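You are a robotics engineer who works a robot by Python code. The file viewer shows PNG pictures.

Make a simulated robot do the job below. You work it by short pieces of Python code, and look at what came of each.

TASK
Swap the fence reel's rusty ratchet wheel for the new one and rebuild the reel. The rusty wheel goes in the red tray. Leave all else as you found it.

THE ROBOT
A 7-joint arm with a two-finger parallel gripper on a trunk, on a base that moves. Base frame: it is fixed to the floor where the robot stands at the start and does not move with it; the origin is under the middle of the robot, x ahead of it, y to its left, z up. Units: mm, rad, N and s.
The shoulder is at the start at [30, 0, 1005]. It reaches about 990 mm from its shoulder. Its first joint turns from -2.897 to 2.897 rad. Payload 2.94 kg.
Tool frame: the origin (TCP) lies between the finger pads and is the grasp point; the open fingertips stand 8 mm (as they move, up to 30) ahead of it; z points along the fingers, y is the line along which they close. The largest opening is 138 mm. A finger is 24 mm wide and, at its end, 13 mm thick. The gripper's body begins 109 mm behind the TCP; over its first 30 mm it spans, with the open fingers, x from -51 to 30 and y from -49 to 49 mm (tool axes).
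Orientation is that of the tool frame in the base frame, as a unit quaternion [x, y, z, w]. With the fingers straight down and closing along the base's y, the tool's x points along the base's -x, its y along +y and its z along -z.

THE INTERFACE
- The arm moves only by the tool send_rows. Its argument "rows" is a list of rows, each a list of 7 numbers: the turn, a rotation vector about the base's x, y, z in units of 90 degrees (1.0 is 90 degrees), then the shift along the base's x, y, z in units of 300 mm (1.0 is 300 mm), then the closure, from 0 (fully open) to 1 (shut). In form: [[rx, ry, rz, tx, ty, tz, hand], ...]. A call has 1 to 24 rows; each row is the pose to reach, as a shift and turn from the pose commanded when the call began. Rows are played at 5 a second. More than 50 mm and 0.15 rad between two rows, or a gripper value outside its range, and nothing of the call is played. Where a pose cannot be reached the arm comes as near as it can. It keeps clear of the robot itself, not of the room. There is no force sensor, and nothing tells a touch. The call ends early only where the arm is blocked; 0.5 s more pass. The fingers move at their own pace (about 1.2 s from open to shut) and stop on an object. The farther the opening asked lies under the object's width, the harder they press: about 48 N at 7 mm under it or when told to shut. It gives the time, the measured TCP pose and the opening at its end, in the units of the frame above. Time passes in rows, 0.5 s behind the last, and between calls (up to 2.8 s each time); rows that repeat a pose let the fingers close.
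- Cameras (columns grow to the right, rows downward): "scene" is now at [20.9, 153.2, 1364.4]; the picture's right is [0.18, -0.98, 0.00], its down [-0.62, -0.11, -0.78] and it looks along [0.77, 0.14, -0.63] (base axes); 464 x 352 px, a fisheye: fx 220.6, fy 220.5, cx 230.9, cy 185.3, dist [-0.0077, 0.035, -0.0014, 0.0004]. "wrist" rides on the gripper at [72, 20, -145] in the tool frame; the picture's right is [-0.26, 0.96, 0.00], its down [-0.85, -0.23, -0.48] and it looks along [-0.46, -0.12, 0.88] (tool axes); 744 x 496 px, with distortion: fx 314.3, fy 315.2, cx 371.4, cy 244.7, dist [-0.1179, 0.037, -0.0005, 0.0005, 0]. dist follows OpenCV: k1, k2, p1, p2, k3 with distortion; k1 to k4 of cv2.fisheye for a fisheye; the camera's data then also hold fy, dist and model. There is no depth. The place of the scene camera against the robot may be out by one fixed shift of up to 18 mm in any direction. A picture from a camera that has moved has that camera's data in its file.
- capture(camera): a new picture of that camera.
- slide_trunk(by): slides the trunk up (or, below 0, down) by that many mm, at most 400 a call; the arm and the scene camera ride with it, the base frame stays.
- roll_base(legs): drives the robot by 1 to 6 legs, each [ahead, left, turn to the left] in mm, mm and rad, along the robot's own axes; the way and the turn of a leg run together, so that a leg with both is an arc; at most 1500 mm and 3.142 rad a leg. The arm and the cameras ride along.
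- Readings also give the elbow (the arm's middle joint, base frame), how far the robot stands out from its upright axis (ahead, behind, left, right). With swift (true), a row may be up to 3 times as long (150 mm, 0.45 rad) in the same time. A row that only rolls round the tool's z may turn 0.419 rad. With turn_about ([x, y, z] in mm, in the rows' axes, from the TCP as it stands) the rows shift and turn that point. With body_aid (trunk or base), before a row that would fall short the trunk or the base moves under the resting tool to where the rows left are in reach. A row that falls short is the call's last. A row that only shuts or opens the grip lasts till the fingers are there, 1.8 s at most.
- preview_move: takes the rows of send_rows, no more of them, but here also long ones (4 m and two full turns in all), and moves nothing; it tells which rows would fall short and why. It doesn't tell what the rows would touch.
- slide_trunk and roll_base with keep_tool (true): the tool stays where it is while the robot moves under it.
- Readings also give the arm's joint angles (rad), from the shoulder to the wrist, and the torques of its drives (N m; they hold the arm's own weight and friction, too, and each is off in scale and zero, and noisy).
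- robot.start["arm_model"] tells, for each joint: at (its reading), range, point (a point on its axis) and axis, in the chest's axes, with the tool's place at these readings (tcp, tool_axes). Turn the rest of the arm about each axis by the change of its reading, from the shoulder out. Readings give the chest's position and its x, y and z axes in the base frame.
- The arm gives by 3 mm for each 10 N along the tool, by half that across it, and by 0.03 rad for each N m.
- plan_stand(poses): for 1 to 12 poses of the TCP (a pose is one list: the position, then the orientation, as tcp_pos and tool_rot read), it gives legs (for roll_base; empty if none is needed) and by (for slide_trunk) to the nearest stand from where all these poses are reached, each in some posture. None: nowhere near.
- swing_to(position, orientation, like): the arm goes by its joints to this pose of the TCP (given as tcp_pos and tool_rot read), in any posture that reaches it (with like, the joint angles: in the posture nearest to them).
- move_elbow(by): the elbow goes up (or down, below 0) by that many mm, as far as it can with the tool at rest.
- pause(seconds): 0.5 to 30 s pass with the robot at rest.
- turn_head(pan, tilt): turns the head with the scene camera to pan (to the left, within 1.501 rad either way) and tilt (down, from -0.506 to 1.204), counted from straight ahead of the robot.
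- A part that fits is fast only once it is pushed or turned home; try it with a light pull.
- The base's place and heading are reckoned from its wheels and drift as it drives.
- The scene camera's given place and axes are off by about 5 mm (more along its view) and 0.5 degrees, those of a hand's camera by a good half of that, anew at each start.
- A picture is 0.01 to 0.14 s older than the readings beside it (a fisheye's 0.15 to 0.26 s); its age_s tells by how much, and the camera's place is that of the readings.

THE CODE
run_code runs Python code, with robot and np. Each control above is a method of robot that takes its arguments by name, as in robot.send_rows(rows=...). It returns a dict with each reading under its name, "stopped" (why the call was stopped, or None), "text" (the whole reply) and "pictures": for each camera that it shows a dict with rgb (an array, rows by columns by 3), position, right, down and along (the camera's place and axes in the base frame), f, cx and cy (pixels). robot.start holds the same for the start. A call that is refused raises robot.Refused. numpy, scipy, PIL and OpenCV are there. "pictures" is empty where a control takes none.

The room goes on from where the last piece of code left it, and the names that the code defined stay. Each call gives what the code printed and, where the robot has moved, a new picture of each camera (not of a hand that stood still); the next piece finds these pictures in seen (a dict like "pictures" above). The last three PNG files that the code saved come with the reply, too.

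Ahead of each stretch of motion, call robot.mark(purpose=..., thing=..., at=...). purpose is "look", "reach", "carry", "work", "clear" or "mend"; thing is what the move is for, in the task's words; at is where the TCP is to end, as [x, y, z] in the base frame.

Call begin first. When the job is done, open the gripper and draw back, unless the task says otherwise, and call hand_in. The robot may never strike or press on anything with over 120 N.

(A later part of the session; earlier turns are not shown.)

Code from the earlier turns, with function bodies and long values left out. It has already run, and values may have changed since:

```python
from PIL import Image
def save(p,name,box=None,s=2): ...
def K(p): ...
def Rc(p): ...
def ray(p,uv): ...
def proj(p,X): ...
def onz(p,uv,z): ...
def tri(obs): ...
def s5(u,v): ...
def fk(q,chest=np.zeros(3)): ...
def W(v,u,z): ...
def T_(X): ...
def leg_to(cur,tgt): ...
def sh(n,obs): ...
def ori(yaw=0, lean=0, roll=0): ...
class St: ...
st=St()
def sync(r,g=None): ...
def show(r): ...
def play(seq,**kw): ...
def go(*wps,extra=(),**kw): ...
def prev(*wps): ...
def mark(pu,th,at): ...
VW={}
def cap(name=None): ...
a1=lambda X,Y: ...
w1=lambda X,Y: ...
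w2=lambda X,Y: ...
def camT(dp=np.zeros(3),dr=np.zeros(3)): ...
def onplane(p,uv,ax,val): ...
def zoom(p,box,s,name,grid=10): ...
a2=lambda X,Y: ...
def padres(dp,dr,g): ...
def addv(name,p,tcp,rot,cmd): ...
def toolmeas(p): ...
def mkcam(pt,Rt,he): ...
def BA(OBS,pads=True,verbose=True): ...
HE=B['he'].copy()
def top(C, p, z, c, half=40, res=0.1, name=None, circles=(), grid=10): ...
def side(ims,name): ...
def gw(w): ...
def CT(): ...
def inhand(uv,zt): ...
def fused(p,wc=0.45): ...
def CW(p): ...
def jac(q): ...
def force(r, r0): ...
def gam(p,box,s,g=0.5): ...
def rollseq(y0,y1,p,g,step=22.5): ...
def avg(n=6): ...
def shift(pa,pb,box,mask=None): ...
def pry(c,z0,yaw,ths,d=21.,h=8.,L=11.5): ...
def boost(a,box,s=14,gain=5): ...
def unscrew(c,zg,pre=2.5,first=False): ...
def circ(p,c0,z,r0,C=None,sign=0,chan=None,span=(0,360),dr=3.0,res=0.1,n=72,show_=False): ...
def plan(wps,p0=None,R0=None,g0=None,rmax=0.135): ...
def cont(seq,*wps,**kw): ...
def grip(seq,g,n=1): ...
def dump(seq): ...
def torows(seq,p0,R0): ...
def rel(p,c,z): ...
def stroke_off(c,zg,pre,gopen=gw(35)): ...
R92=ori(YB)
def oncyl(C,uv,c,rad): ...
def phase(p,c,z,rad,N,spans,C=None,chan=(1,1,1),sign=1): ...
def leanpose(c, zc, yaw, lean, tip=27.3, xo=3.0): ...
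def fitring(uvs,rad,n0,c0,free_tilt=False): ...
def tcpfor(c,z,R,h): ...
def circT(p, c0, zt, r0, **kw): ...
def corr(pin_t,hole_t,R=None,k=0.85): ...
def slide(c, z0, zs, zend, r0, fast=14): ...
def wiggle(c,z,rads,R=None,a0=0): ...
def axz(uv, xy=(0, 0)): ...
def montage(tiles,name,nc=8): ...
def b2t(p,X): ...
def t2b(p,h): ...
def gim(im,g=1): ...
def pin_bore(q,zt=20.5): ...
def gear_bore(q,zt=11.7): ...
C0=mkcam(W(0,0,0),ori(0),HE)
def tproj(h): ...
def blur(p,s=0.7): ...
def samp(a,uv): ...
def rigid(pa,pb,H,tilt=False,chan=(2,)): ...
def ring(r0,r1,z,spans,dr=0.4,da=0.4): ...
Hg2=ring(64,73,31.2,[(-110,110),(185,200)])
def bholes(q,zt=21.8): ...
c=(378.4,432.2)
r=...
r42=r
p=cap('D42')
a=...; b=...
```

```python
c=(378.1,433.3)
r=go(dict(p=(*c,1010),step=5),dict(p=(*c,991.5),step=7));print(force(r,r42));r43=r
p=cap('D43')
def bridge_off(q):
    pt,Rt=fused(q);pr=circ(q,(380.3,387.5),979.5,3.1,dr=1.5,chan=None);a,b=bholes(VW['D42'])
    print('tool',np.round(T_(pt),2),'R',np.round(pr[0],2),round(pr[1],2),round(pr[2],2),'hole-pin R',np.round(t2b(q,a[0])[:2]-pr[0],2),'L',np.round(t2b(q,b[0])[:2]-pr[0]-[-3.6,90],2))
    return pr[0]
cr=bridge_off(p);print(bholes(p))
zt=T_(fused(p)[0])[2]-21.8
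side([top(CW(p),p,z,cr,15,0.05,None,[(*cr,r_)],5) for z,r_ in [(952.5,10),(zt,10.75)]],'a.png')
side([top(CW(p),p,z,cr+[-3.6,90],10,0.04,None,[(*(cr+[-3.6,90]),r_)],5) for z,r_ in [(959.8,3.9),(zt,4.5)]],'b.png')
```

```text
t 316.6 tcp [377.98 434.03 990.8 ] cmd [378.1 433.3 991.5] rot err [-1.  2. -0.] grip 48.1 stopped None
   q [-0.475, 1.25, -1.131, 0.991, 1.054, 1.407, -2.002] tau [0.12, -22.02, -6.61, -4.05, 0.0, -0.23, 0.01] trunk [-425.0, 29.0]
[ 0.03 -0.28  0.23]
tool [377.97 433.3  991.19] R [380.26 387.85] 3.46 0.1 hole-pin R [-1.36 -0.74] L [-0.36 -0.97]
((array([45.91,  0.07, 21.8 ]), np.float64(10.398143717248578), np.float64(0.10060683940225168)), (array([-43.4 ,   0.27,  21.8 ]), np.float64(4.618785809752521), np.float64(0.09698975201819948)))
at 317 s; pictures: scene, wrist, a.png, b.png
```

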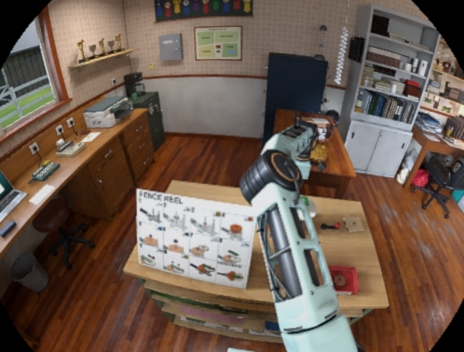

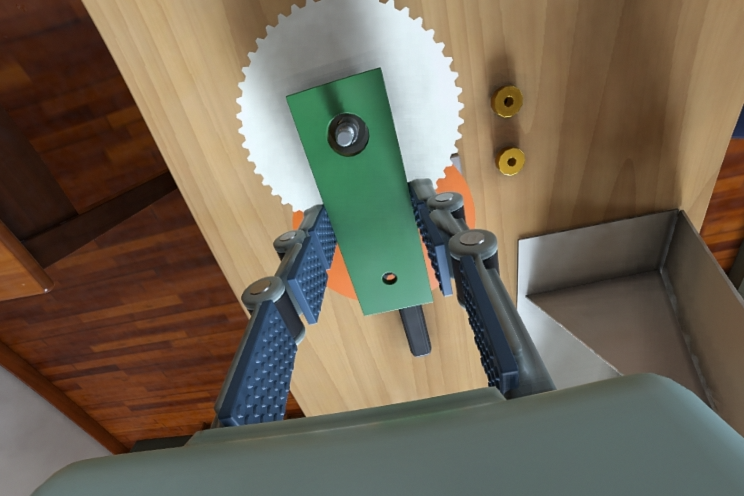

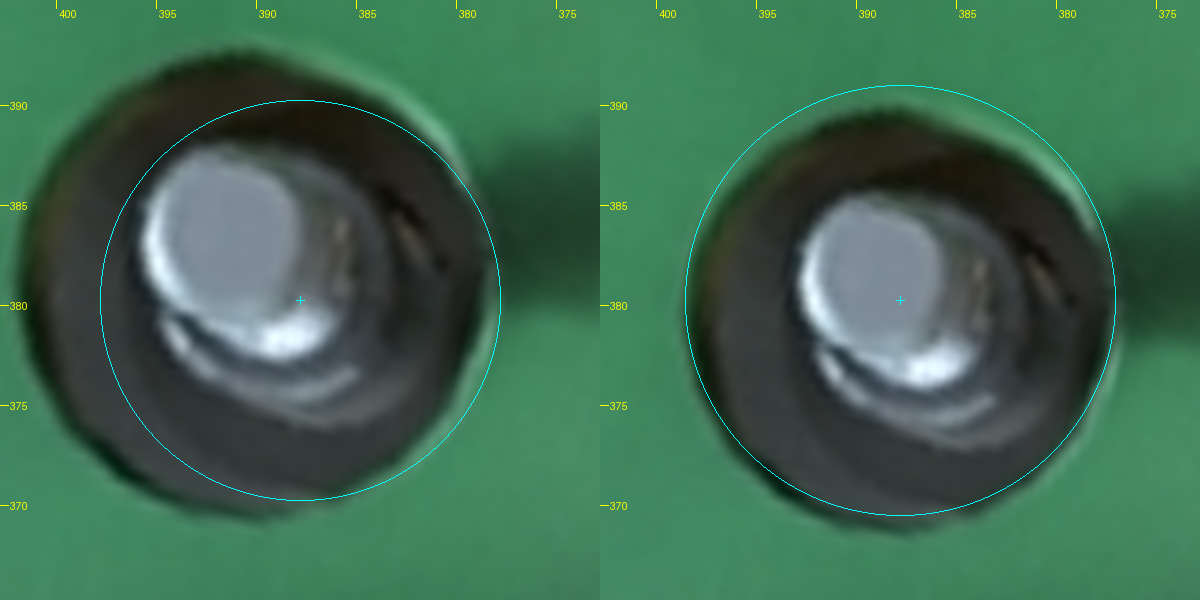

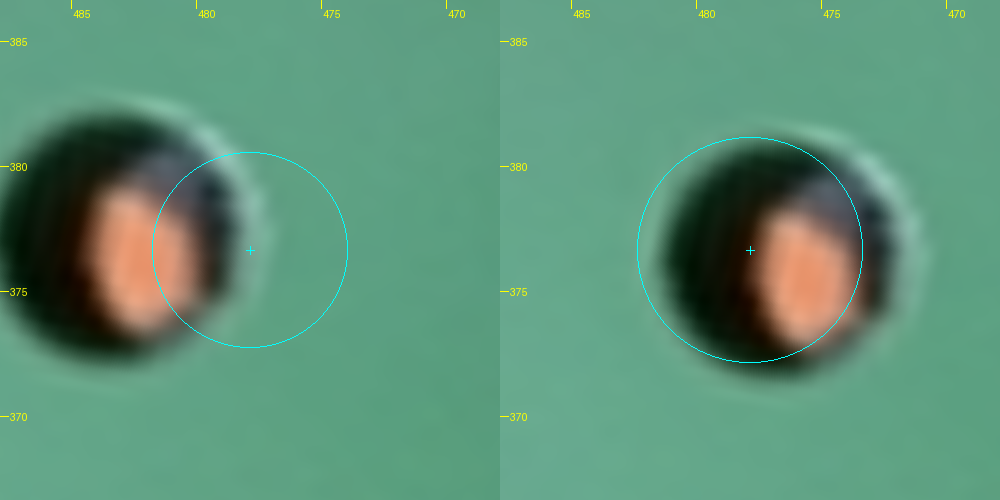

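```python
c=(378.5,433.65)
r=go(dict(p=(*c,989.5),step=2),dict(p=(*c,983),step=2.5));F=force(r,r43);print('F',F)
p=cap('D44');cr=bridge_off(p);a,b=bholes(p);print(np.round(a[0],2),np.round(b[0],2))
side([zoom(VW['D43'],(365,255,415,305),10,None),zoom(p,(365,255,415,305),10,None)],'a.png')
zt=T_(fused(p)[0])[2]-21.8
side([top(CW(p),p,z,cr,15,0.05,None,[(*cr,r_)],5) for z,r_ in [(952.5,10),(zt,10.75)]],'b.png')
```

```text
t 318.0 tcp [378.6  433.96 983.7 ] cmd [378.5  433.65 983.  ] rot err [-1.  2. -0.] grip 48.1 stopped None
   q [-0.473, 1.258, -1.122, 0.993, 1.056, 1.391, -2.004] tau [0.68, -21.51, -6.58, -4.46, 0.06, -0.07, 0.0] trunk [-425.0, 29.0]
F [0.15 0.21 0.46]
tool [378.38 433.68 983.18] R [380.16 388.13] 3.57 0.2 hole-pin R [-0.82 -0.65] L [ 0.14 -0.88]
[45.95  0.04 21.8 ] [-43.4    0.18  21.8 ]
at 318 s; pictures: scene, wrist, a.png, b.png
```

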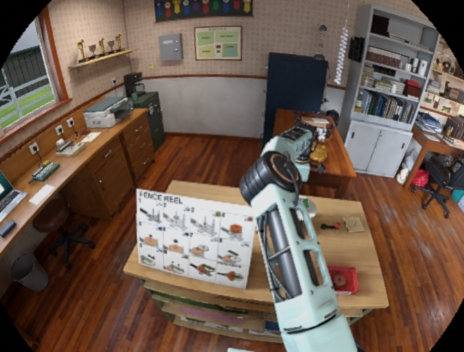

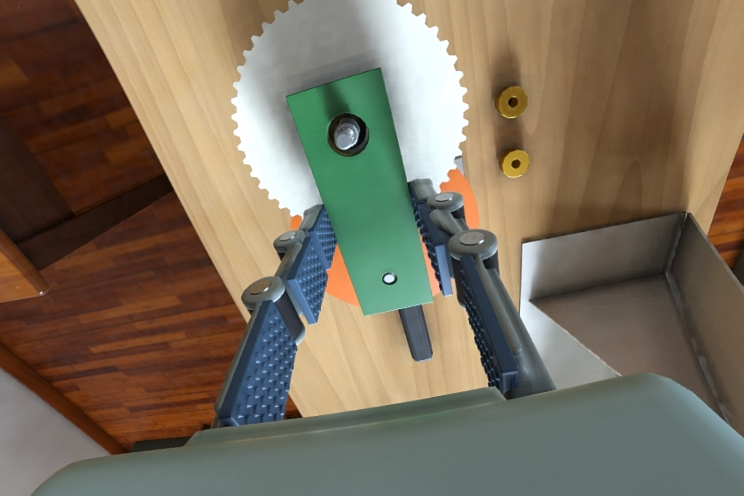

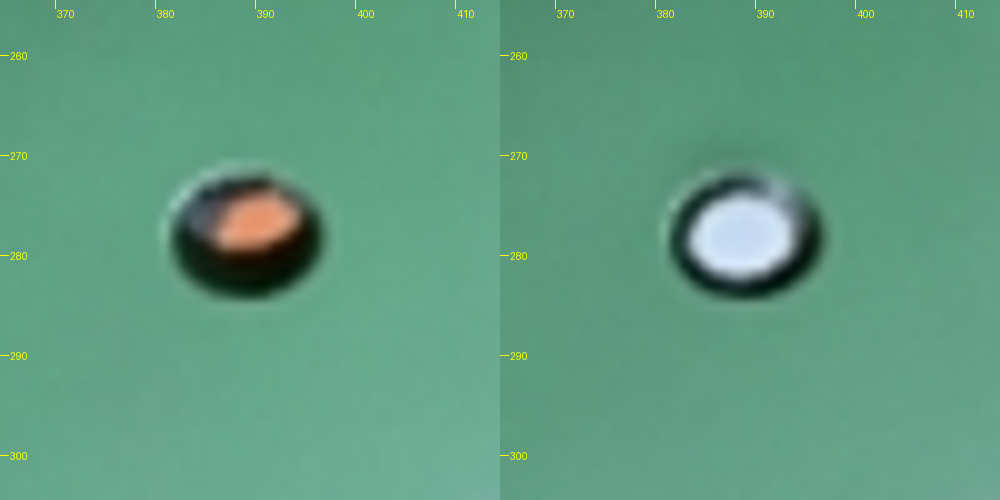

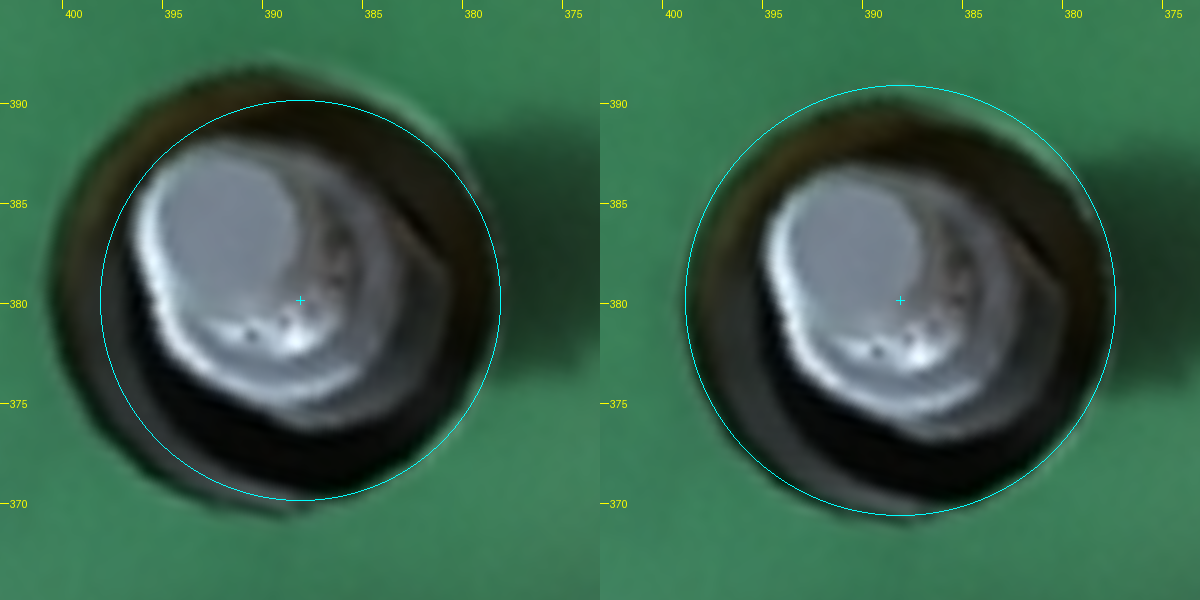

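```python
c=(378.7,433.3)
r=go(dict(p=(*c,981.5),step=1.5),dict(p=(*c,976),step=2.2));F=force(r,r43);print('F',F)
p=cap('D45');a,b=bholes(p);print(np.round(a[0],2),np.round(b[0],2),T_(toolmeas(p)[0]))
ends=shift(VW['D44'],p,(282,85,320,115));print('end shift',ends)
if F[2]<3 and np.linalg.norm(ends)<0.7:
    r=go(dict(p=(*c,972.3),step=2));print(force(r,r43));p=cap('D46');print(T_(toolmeas(p)[0]),shift(VW['D44'],p,(282,85,320,115)))
side([zoom(VW['B12'],(280,60,460,340),3,None),zoom(p,(280,60,460,340),3,None)],'b.png')
```

```text
t 319.1 tcp [377.65 433.14 981.3 ] cmd [378.7 433.3 976. ] rot err [-14.   1.  -0.] grip 48.1 stopped None
   q [-0.478, 1.264, -1.122, 0.993, 1.051, 1.382, -1.997] tau [0.64, -17.49, -5.12, -3.36, 0.1, -0.33, 0.01] trunk [-425.0, 29.0]
F [-0.76  0.4   7.39]
[45.89  0.05 21.8 ] [-44.84  -0.23  21.8 ] [377.74 433.51 981.22]
end shift [-0.2  0. ]
at 319 s; pictures: scene, wrist, b.png
```

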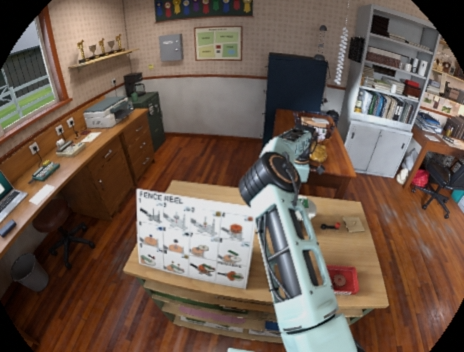

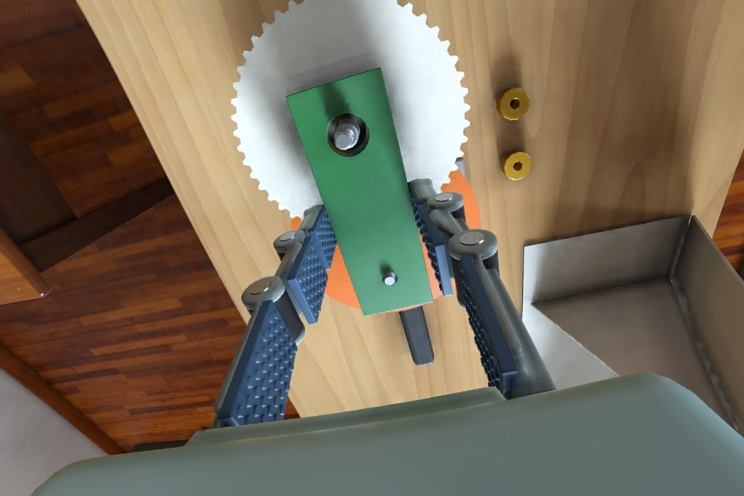

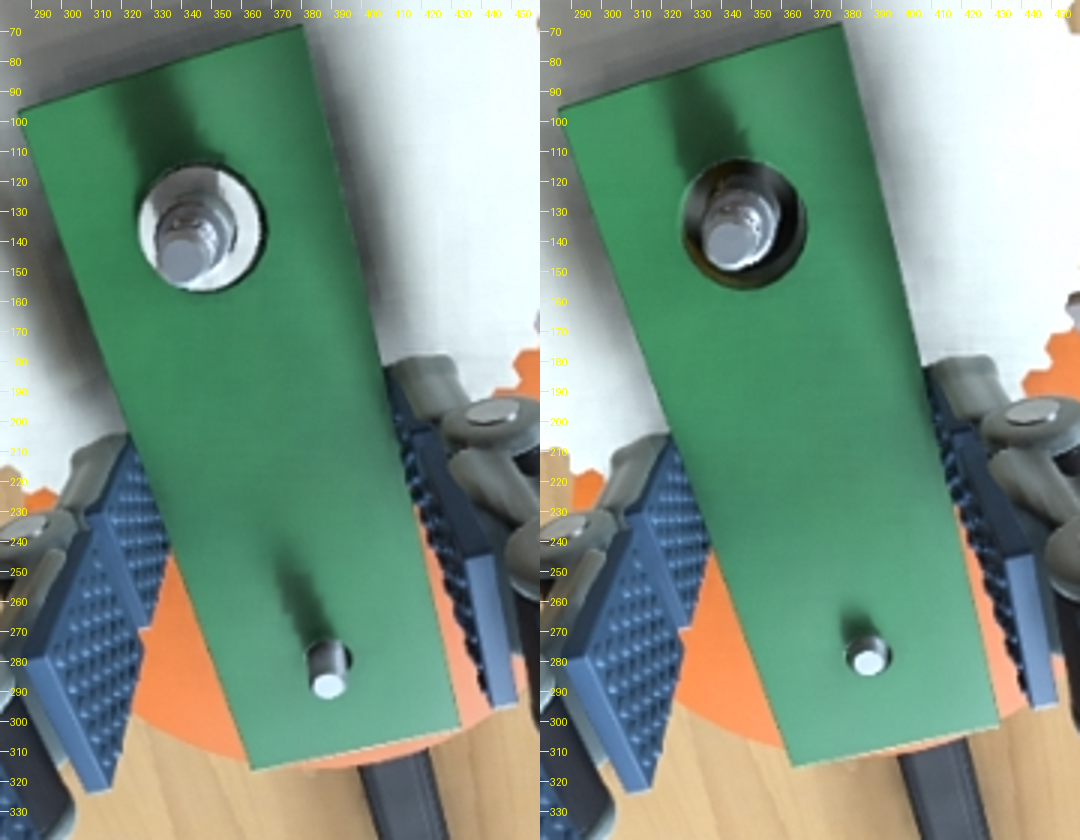

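```python
def bright(im,g=0.45):
    a=np.asarray(im).astype('f4')/255;return Image.fromarray((a**g*255).astype('u1'))
ims=[]
for n in ['D44','D45']:
    q=VW[n];pt,Rt=toolmeas(q);C=mkcam(pt,Rt,HE)
    # gear centre from its rim
    g=circ(q,(380.4,387.3),933,67,C=C,span=[(0,35),(150,360)],dr=5,chan=(0,0,1))
    pr=circ(q,(380.3,387.5),979.5,3.1,C=C,dr=1.5)
    a,b=bholes(VW['D43']);hb=T_(pt+Rt.apply(a[0]+[0,0,6]))
    print(n,T_(pt),'gear',np.round(g[0],2),round(g[1],2),'pinR',np.round(pr[0],2),'hole bottom',hb)
    ims.append(bright(top(C,q,952.5,(380.3,387.5),15,0.05,None,[(*hb[:2],10.75)],5)))
side(ims,'a.png')
side([bright(zoom(VW[n],(320,108,376,164),10,None)) for n in ['B12','D45']],'b.png')
```

```text
D44 [378.29 433.71 983.33] gear [380.32 387.44] 66.15 pinR [380.1  388.18] hole bottom [379.72 387.78 955.6 ]
D45 [377.74 433.51 981.22] gear [379.78 387.07] 66.22 pinR [379.24 387.82] hole bottom [379.23 387.25 954.06]
at 319 s; pictures: a.png, b.png
```

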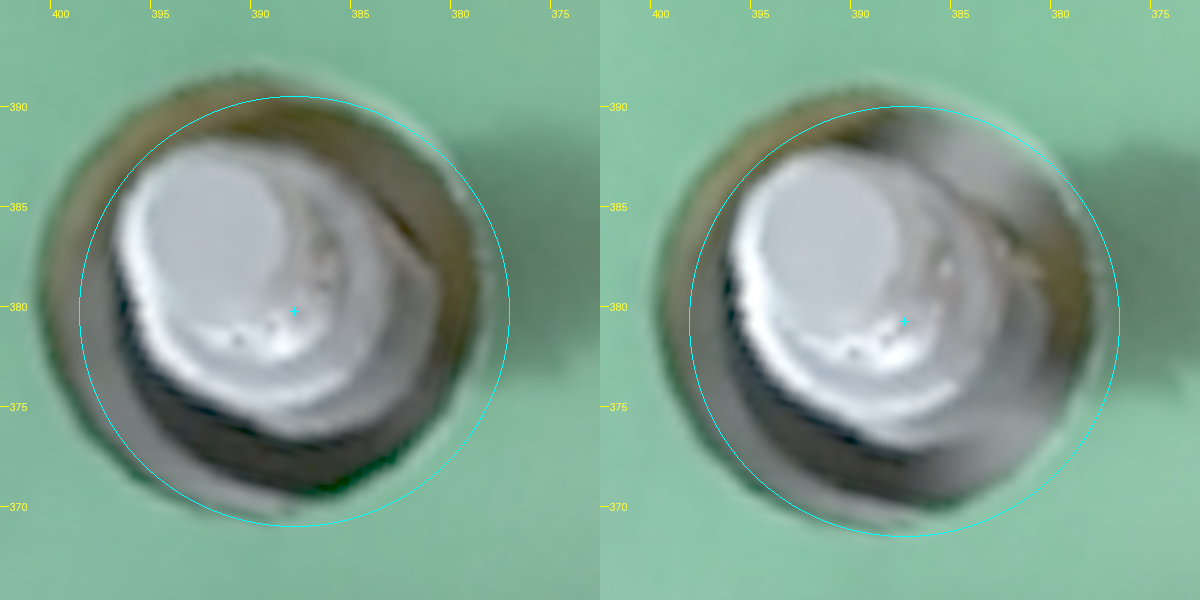

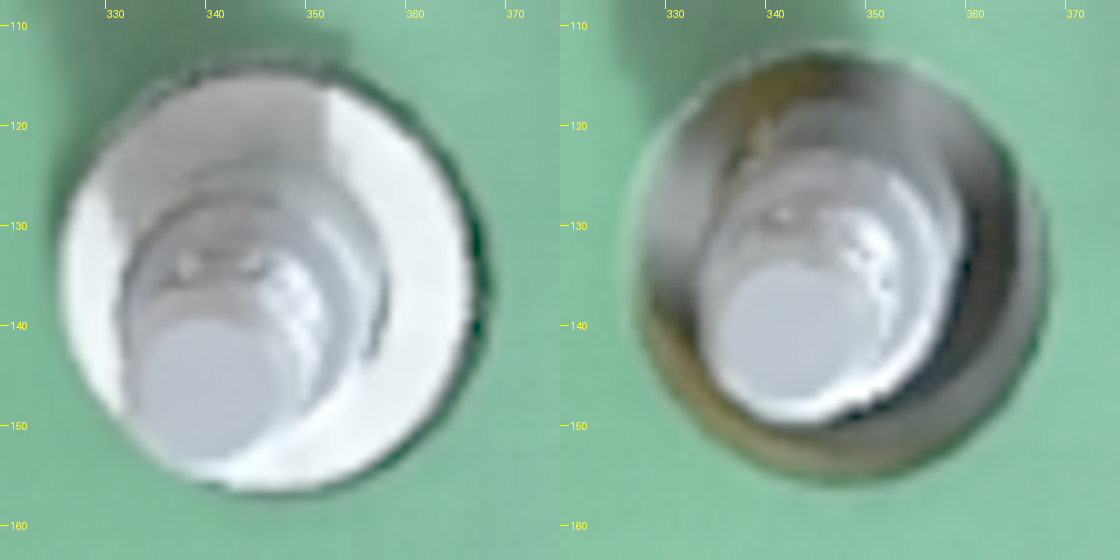

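```python
mark('mend','green bridge',(379.0,433.0,972.5))
seq=[(W(*x[:3]),ori(x[3]),1.0) for x in [(378.9,433.1,979.0,92.3),(379.4,432.7,979.0,92.7),(379.7,432.2,978.8,93.0),(379.2,432.8,977.5,92.6),(379.0,433.0,976,92.4)]]
r=play(seq);F=force(r,r43);print('F',F)
p=cap('D45b');print(T_(toolmeas(p)[0]),shift(VW['D44'],p,(282,85,320,115)))
if F[2]<3.5 and T_(toolmeas(p)[0])[2]<978.5:
    c=(378.9,433.0);mark('carry','green bridge',(*c,972.3))
    r=go(dict(p=(*c,972.3),step=2));print(force(r,r43));p=cap('D46');print(T_(toolmeas(p)[0]),shift(VW['D44'],p,(282,85,320,115)))
side([zoom(VW['B12'],(280,60,460,340),3,None),zoom(p,(280,60,460,340),3,None)],'b.png')
```

```text
t 320.5 tcp [379.93 433.01 980.8 ] cmd [379. 433. 976.] rot err [-13.   2.  -2.] grip 48.1 stopped None
   q [-0.473, 1.264, -1.119, 0.986, 1.047, 1.382, -2.0] tau [0.16, -16.97, -4.68, -3.19, 0.17, -0.19, 0.05] trunk [-425.0, 29.0]
F [-0.35 -0.17  8.22]
[379.26 433.2  980.44] [-0.06  0.01]
at 320 s; pictures: scene, wrist, b.png
```

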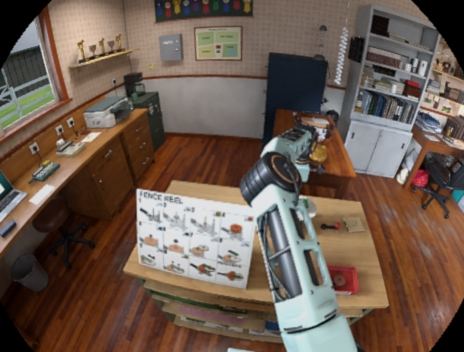

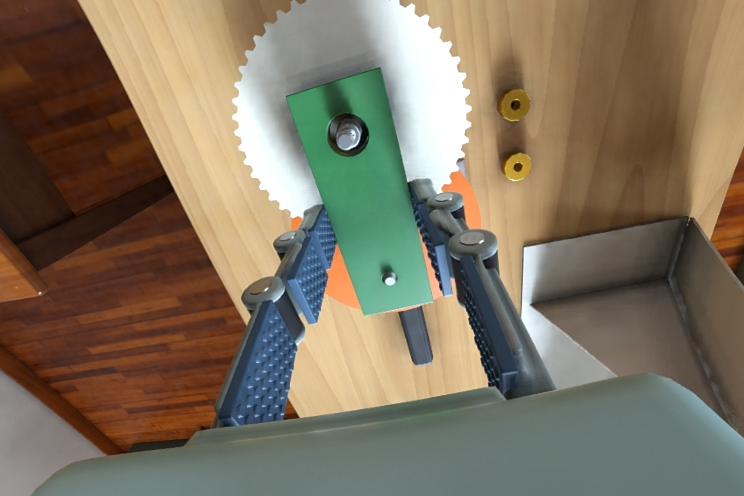

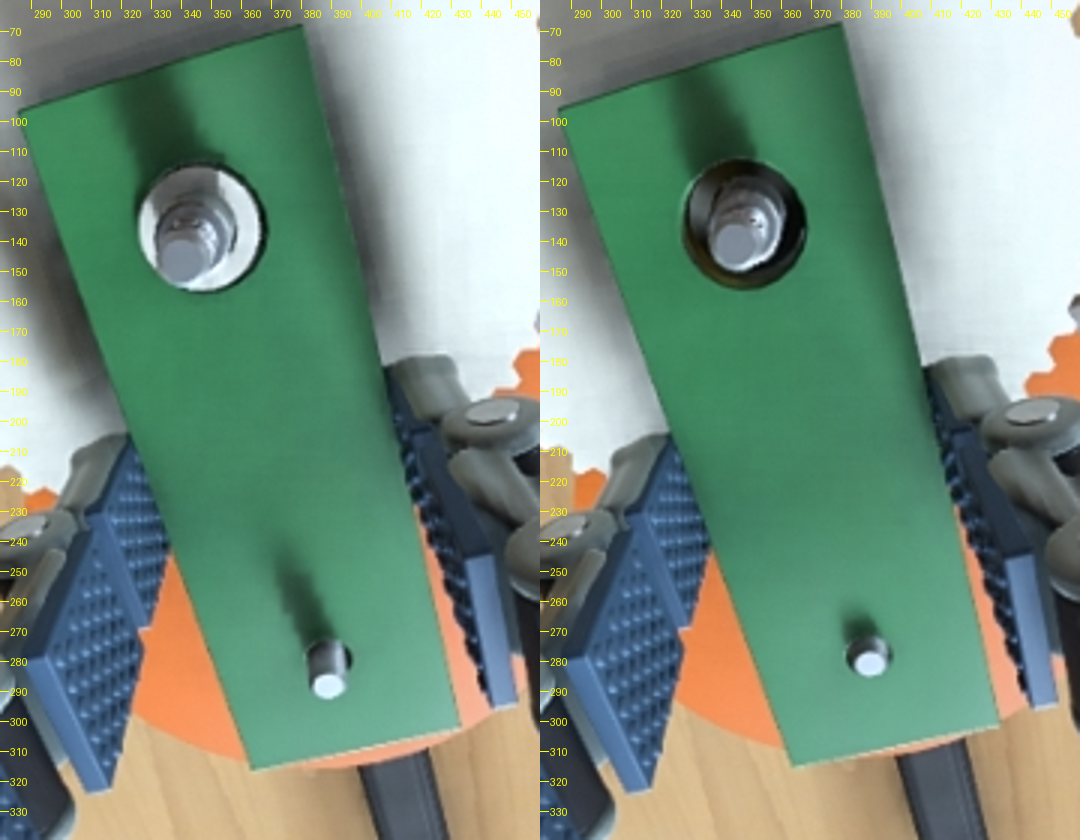

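```python
def topT(q,zt,c,half,res,circles=()):
    return top(C0,q,-zt,(-c[0],c[1]),half,res,None,[(-a,b,r_) for a,b,r_ in circles],2)
# tool-frame views: up = -x (towards the small hole), left = +y (towards the robot)
side([bright(topT(VW['D41'],21.8,(45.5,0),13,0.045,[(45.5,0,10.6)])),bright(topT(VW['D42'],21.8,(45.5,0),13,0.045,[(45.5,0,10.6)]))],'a.png')
side([bright(topT(VW['D45'],27.8,(45.5,0),13,0.045,[(45.5,0,10)]),0.35),bright(topT(VW['D45b'],27.8,(45.5,0),13,0.045,[(45.5,0,10)]),0.35)],'b.png')
side([bright(topT(VW['B12'],20,(45.5,0),13,0.045,[(45.5,0,10)]),0.8),bright(topT(VW['D45b'],21.8,(45.5,0),13,0.045,[(45.5,0,10.6)]),0.6)],'c.png')
for n in ['B12','D44','D45','D45b']:
    q=VW[n];pt,Rt=toolmeas(q);C=mkcam(pt,Rt,HE)
    g=circ(q,(380.4,387.3),933,67,C=C,span=[(0,35),(150,360)],dr=5,chan=(0,0,1))
    print(n,'gear axis at sleeve top in tool',np.round(Rt.inv().apply(W(*g[0],952.8)-pt),2),round(g[1],2))
```

```text
B12 gear axis at sleeve top in tool [44.71 -0.75 20.63] 66.17
D44 gear axis at sleeve top in tool [46.26 -0.53 30.6 ] 66.15
D45 gear axis at sleeve top in tool [46.09 -0.47 29.06] 66.22
D45b gear axis at sleeve top in tool [45.65  0.31 28.23] 66.09
at 320 s; pictures: a.png, b.png, c.png
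```

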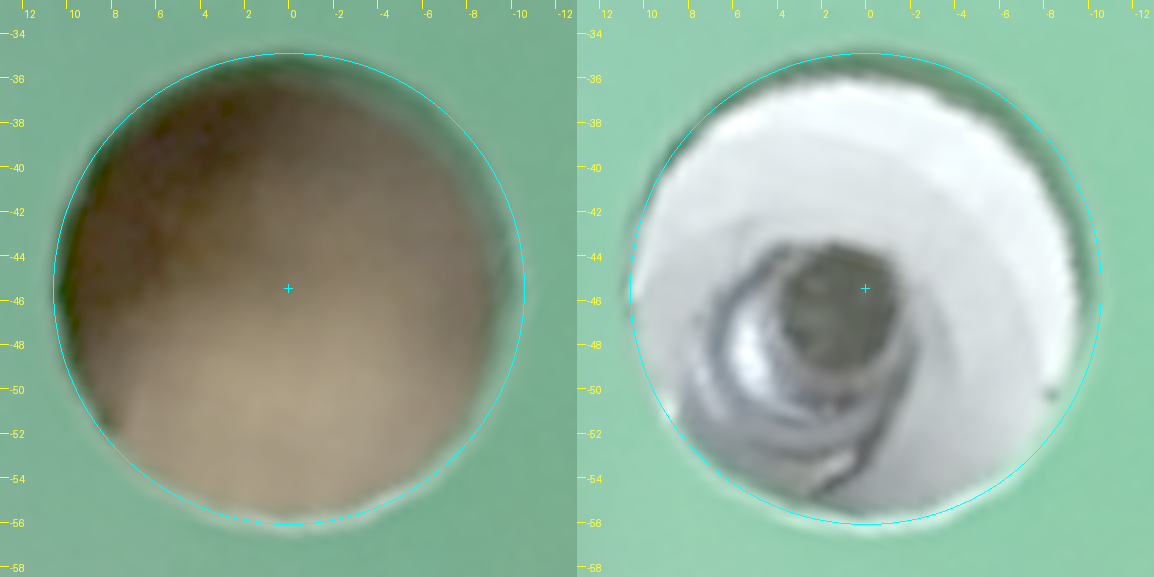

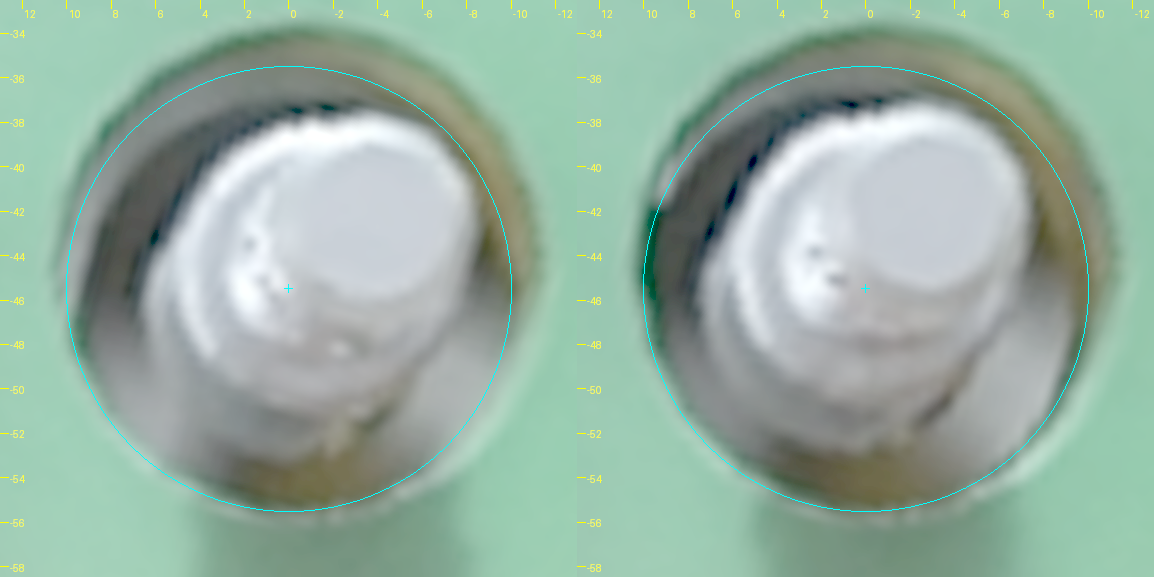

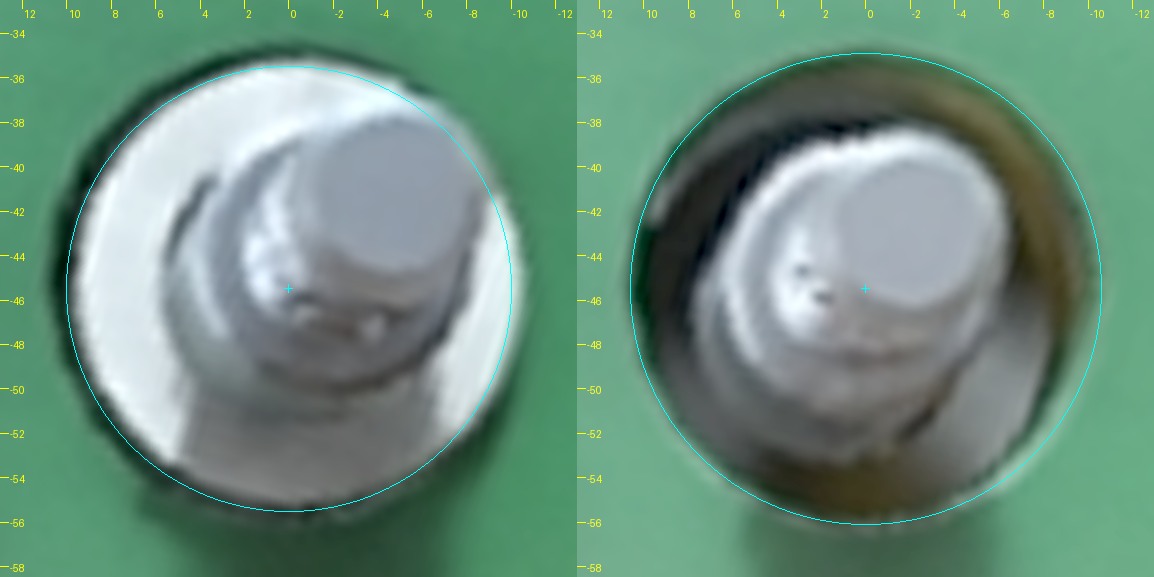

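```python
side([bright(topT(VW[n],21.8,(-43.8,0),8,0.04,[(-43.6,0,4.7)]),0.8) for n in ['D44','D45','D45b']],'a.png')
side([bright(topT(VW[n],21.8,(-43.8,0),8,0.04,[(-43.6,0,4.7)]),0.8) for n in ['D43','B13','B12']],'b.png')
for n in ['B12','D44','D45','D45b']:
    q=VW[n];pt,Rt=toolmeas(q);C=mkcam(pt,Rt,HE)
    pl=circ(q,(376.8,477.5),959.8,3.1,C=C,dr=1.5,chan=(1,1,1))
    print(n,'pin L in tool',np.round(Rt.inv().apply(W(*pl[0],959.8)-pt),2),np.round(pl[0],2),round(pl[1],2))
```

```text
B12 pin L in tool [-44.99  -0.65  13.74] [376.81 477.94] 3.02
D44 pin L in tool [-44.46  -0.24  23.46] [377.   478.11] 3.09
D45 pin L in tool [-44.37  -0.08  20.81] [376.4  477.57] 3.03
D45b pin L in tool [-44.2    0.22  20.07] [377.34 477.09] 3.01
at 320 s; pictures: a.png, b.png
```

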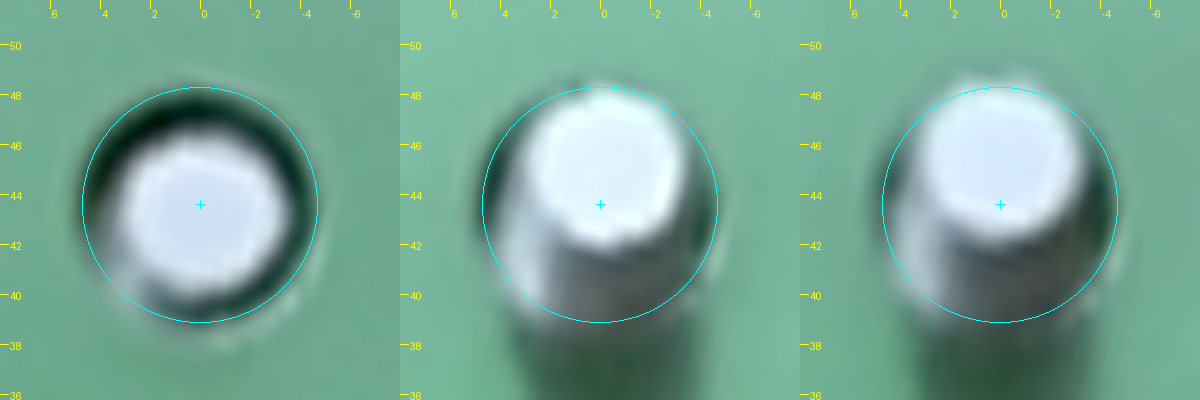

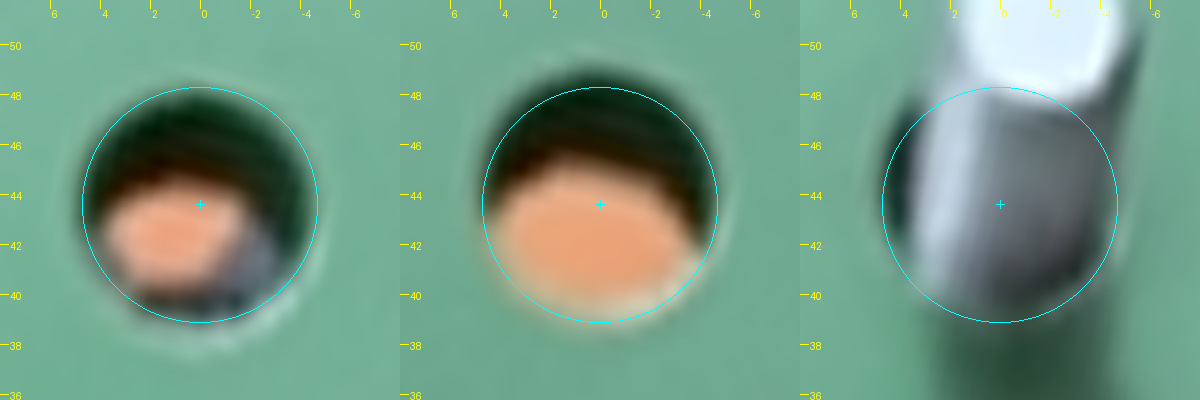

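```python
seq=[(W(*x[:3]),ori(x[3]),1.0) for x in [(378.85,432.9,979.4,92.3),(378.8,432.3,979.4,92.3),(378.8,431.7,979.2,92.3),(378.8,431.4,978.6,92.3),(378.8,432.1,977.3,92.3),(378.8,432.4,976,92.3)]]
r=play(seq);F=force(r,r43);print('F',F)
p=cap('D45c');print(T_(toolmeas(p)[0]),shift(VW['D44'],p,(282,85,320,115)))
if F[2]<3.5 and T_(toolmeas(p)[0])[2]<978.5:
    c=(378.8,432.6);mark('carry','green bridge',(*c,972.3))
    r=go(dict(p=(*c,972.3),step=2));print(force(r,r43));p=cap('D46');print(T_(toolmeas(p)[0]),shift(VW['D44'],p,(282,85,320,115)))
side([zoom(VW['B12'],(280,60,460,340),3,None),zoom(p,(280,60,460,340),3,None)],'b.png')
```

```text
t 321.8 tcp [378.23 432.35 977.3 ] cmd [378.8 432.4 976. ] rot err [3. 3. 0.] grip 48.1 stopped None
   q [-0.471, 1.274, -1.133, 0.993, 1.077, 1.393, -2.016] tau [0.44, -21.37, -7.57, -3.46, -0.29, -0.24, 0.07] trunk [-425.0, 29.0]
F [0.47 1.03 0.3 ]
[378.15 432.24 976.49] [-0.05 -0.07]
t 322.5 tcp [378.15 432.74 974.3 ] cmd [378.8 432.6 972.3] rot err [-3.  3.  0.] grip 48.1 stopped None
   q [-0.473, 1.276, -1.131, 0.995, 1.077, 1.386, -2.014] tau [-0.01, -19.51, -5.47, -3.69, 0.08, -0.21, 0.0] trunk [-425.0, 29.0]
[-0.16 -0.27  4.18]
[377.79 433.   973.87] [ 0.21 -0.12]
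at 323 s; pictures: scene, wrist, b.png
```

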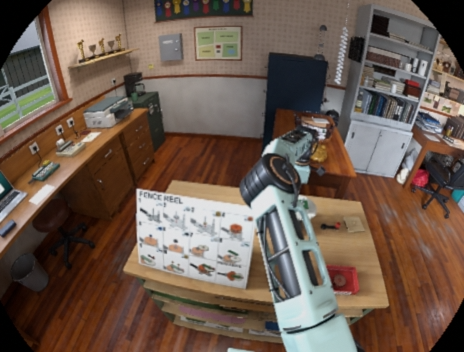

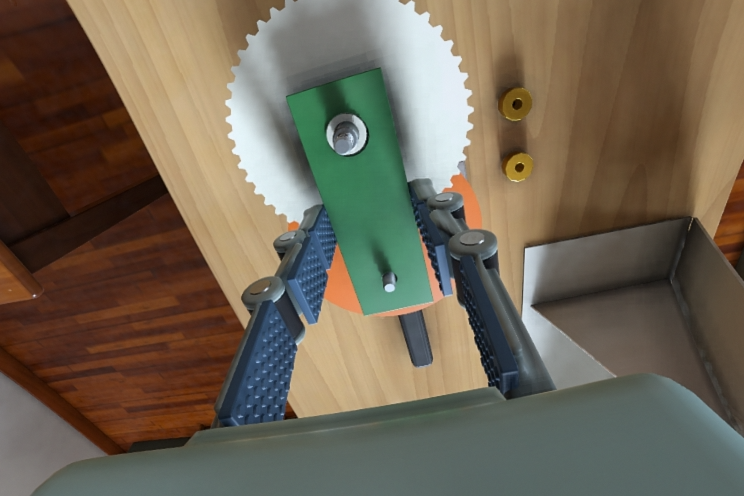

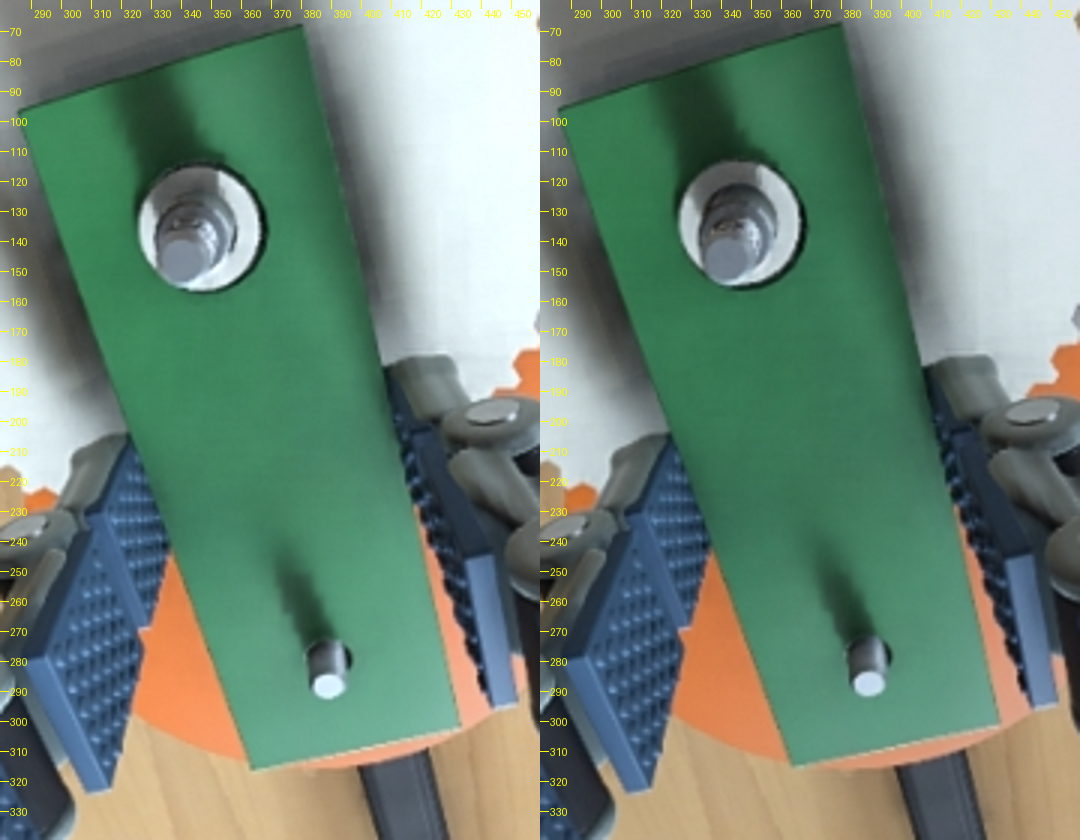

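```python
mark('clear','green bridge',(*c,1016))
play([(st.p,st.R,gw(58))]);p=cap('D47')
mark('reach','crank',(380,255,849.7))
r=go(dict(p=(*c,1020),step=30,rad=15),dict(p=(380,270,1018),rad=50,g=gw(48),R=R92),dict(p=(380,255,895),rad=15,g=gw(42)),dict(p=(380,255,849.7),step=14))
p=cap('D48')
for n in ['B7','B8','B9','B10']: print(n,T_(VW[n]['cmd'][0]),VW[n]['grip'])
side([zoom(VW['B12'],(280,60,460,340),3,None),zoom(VW['D47'],(280,60,460,340),3,None)],'a.png')
side([zoom(VW['B10'],(280,0,460,260),3,None),zoom(p,(280,0,460,260),3,None)],'b.png')
```

```text
t 323.1 tcp [377.49 433.42 972.6 ] cmd [378.8 432.6 972.3] rot err [0. 0. 0.] grip 58.5 stopped None
   q [-0.476, 1.278, -1.129, 1.0, 1.077, 1.381, -2.018] tau [0.82, -21.26, -6.65, -4.71, -0.19, -0.08, 0.1] trunk [-425.0, 29.0]
t 325.9 tcp [380.38 256.17 850.  ] cmd [380.  255.  849.7] rot err [0. 0. 2.] grip 43.1 stopped None
   q [-0.11, 1.491, -1.038, 0.812, 1.127, 1.255, -2.213] tau [0.64, -21.87, -5.15, -4.48, -0.05, -0.23, 0.11] trunk [-425.0, 29.0]
B7 [ 379.7  387.3 1012. ] 42.4
B8 [379.9 387.5 981. ] 28.3
B9 [ 379.9  387.5 1016. ] 28.3
B10 [380.  255.  849.7] 43.0
at 326 s; pictures: scene, wrist, a.png, b.png
```

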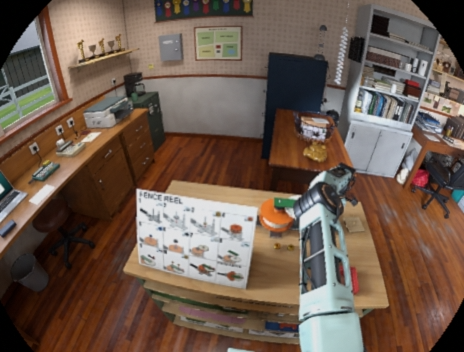

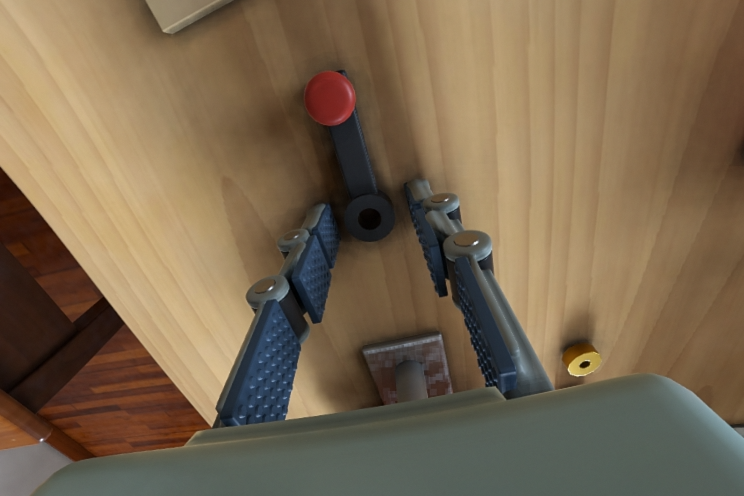

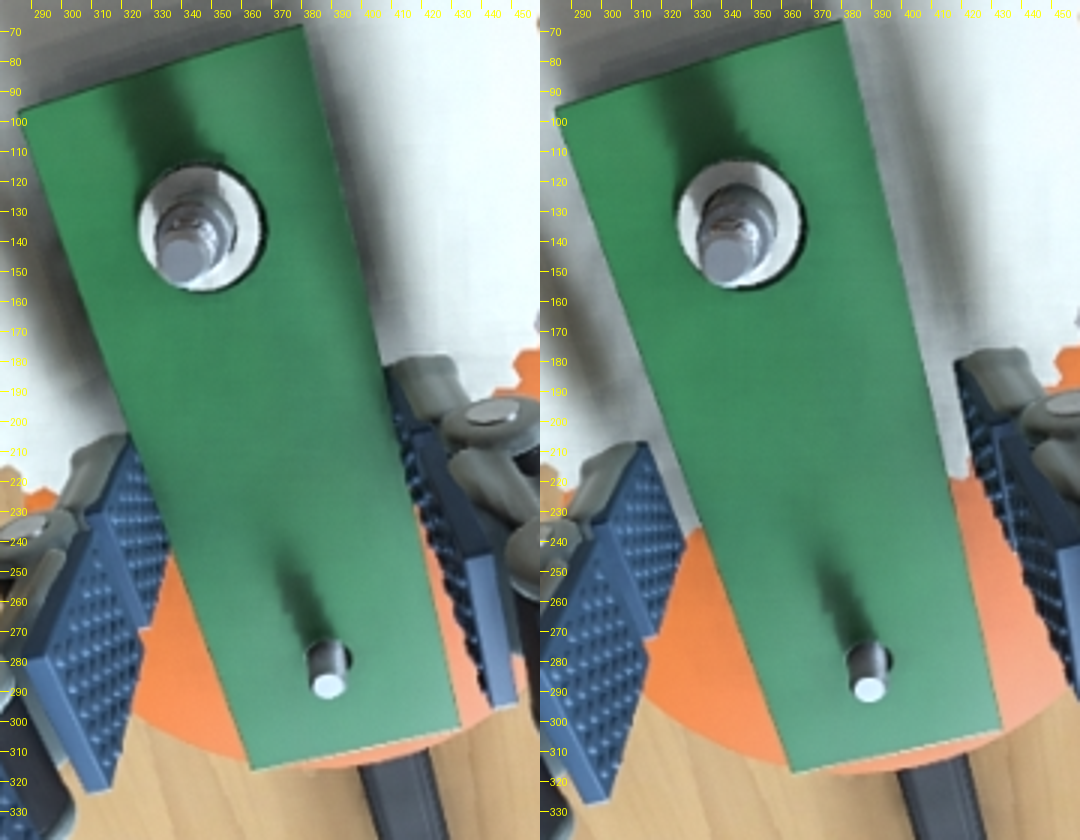

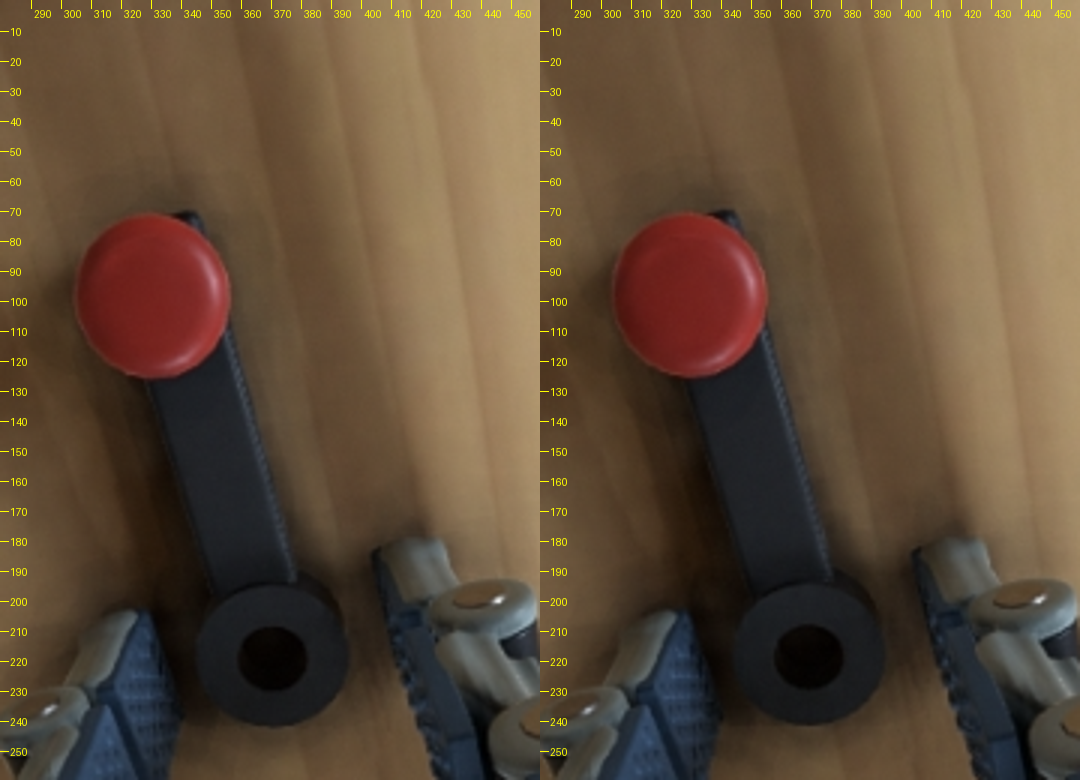

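```python
play([(st.p,st.R,1.0)]);p=cap('D49')
def cbore(q,zt=14.5): return circT(q,(0,0),zt,6.3,dr=2.2,chan=(-1,-1,-1))
for n in ['B9','B10','D48','D49']:
    b=cbore(VW[n]);print(n,np.round(b[0],2),round(b[1],2),round(b[2],2))
c=(380.4,387.6)
mark('carry','crank',(*c,981))
r=go(dict(p=(380,260,1026),step=36,rad=50),dict(p=(*c,1021),rad=4),dict(p=(*c,1016),step=5));r50=r
p=cap('D50')
side([bright(zoom(VW[n],(335,185,405,255),8,None),0.6) for n in ['B9','D50']],'a.png')
side([zoom(VW[n],(280,40,460,260),3,None) for n in ['B9','D50']],'b.png')
```

```text
t 326.7 tcp [380.41 256.48 849.9 ] cmd [380.  255.  849.7] rot err [0. 0. 2.] grip 27.9 stopped None
   q [-0.11, 1.491, -1.038, 0.812, 1.127, 1.255, -2.213] tau [0.73, -22.51, -5.89, -3.92, -0.08, -0.13, 0.05] trunk [-425.0, 29.0]
B9 [ 0.75 -0.05 14.5 ] 5.6 0.21
B10 [ 1.31  0.17 14.5 ] 6.24 0.01
D48 [ 1.79 -0.39 14.5 ] 6.23 0.01
D49 [ 2.15  0.31 14.5 ] 6.25 0.01
t 329.1 tcp [ 380.38  387.93 1018.1 ] cmd [ 380.4  387.6 1016. ] rot err [0. 0. 2.] grip 27.9 stopped None
   q [-0.393, 1.227, -1.152, 0.951, 1.047, 1.456, -2.059] tau [1.02, -20.72, -6.41, -4.76, -0.09, -0.12, 0.04] trunk [-425.0, 29.0]
at 329 s; pictures: scene, wrist, a.png, b.png
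```

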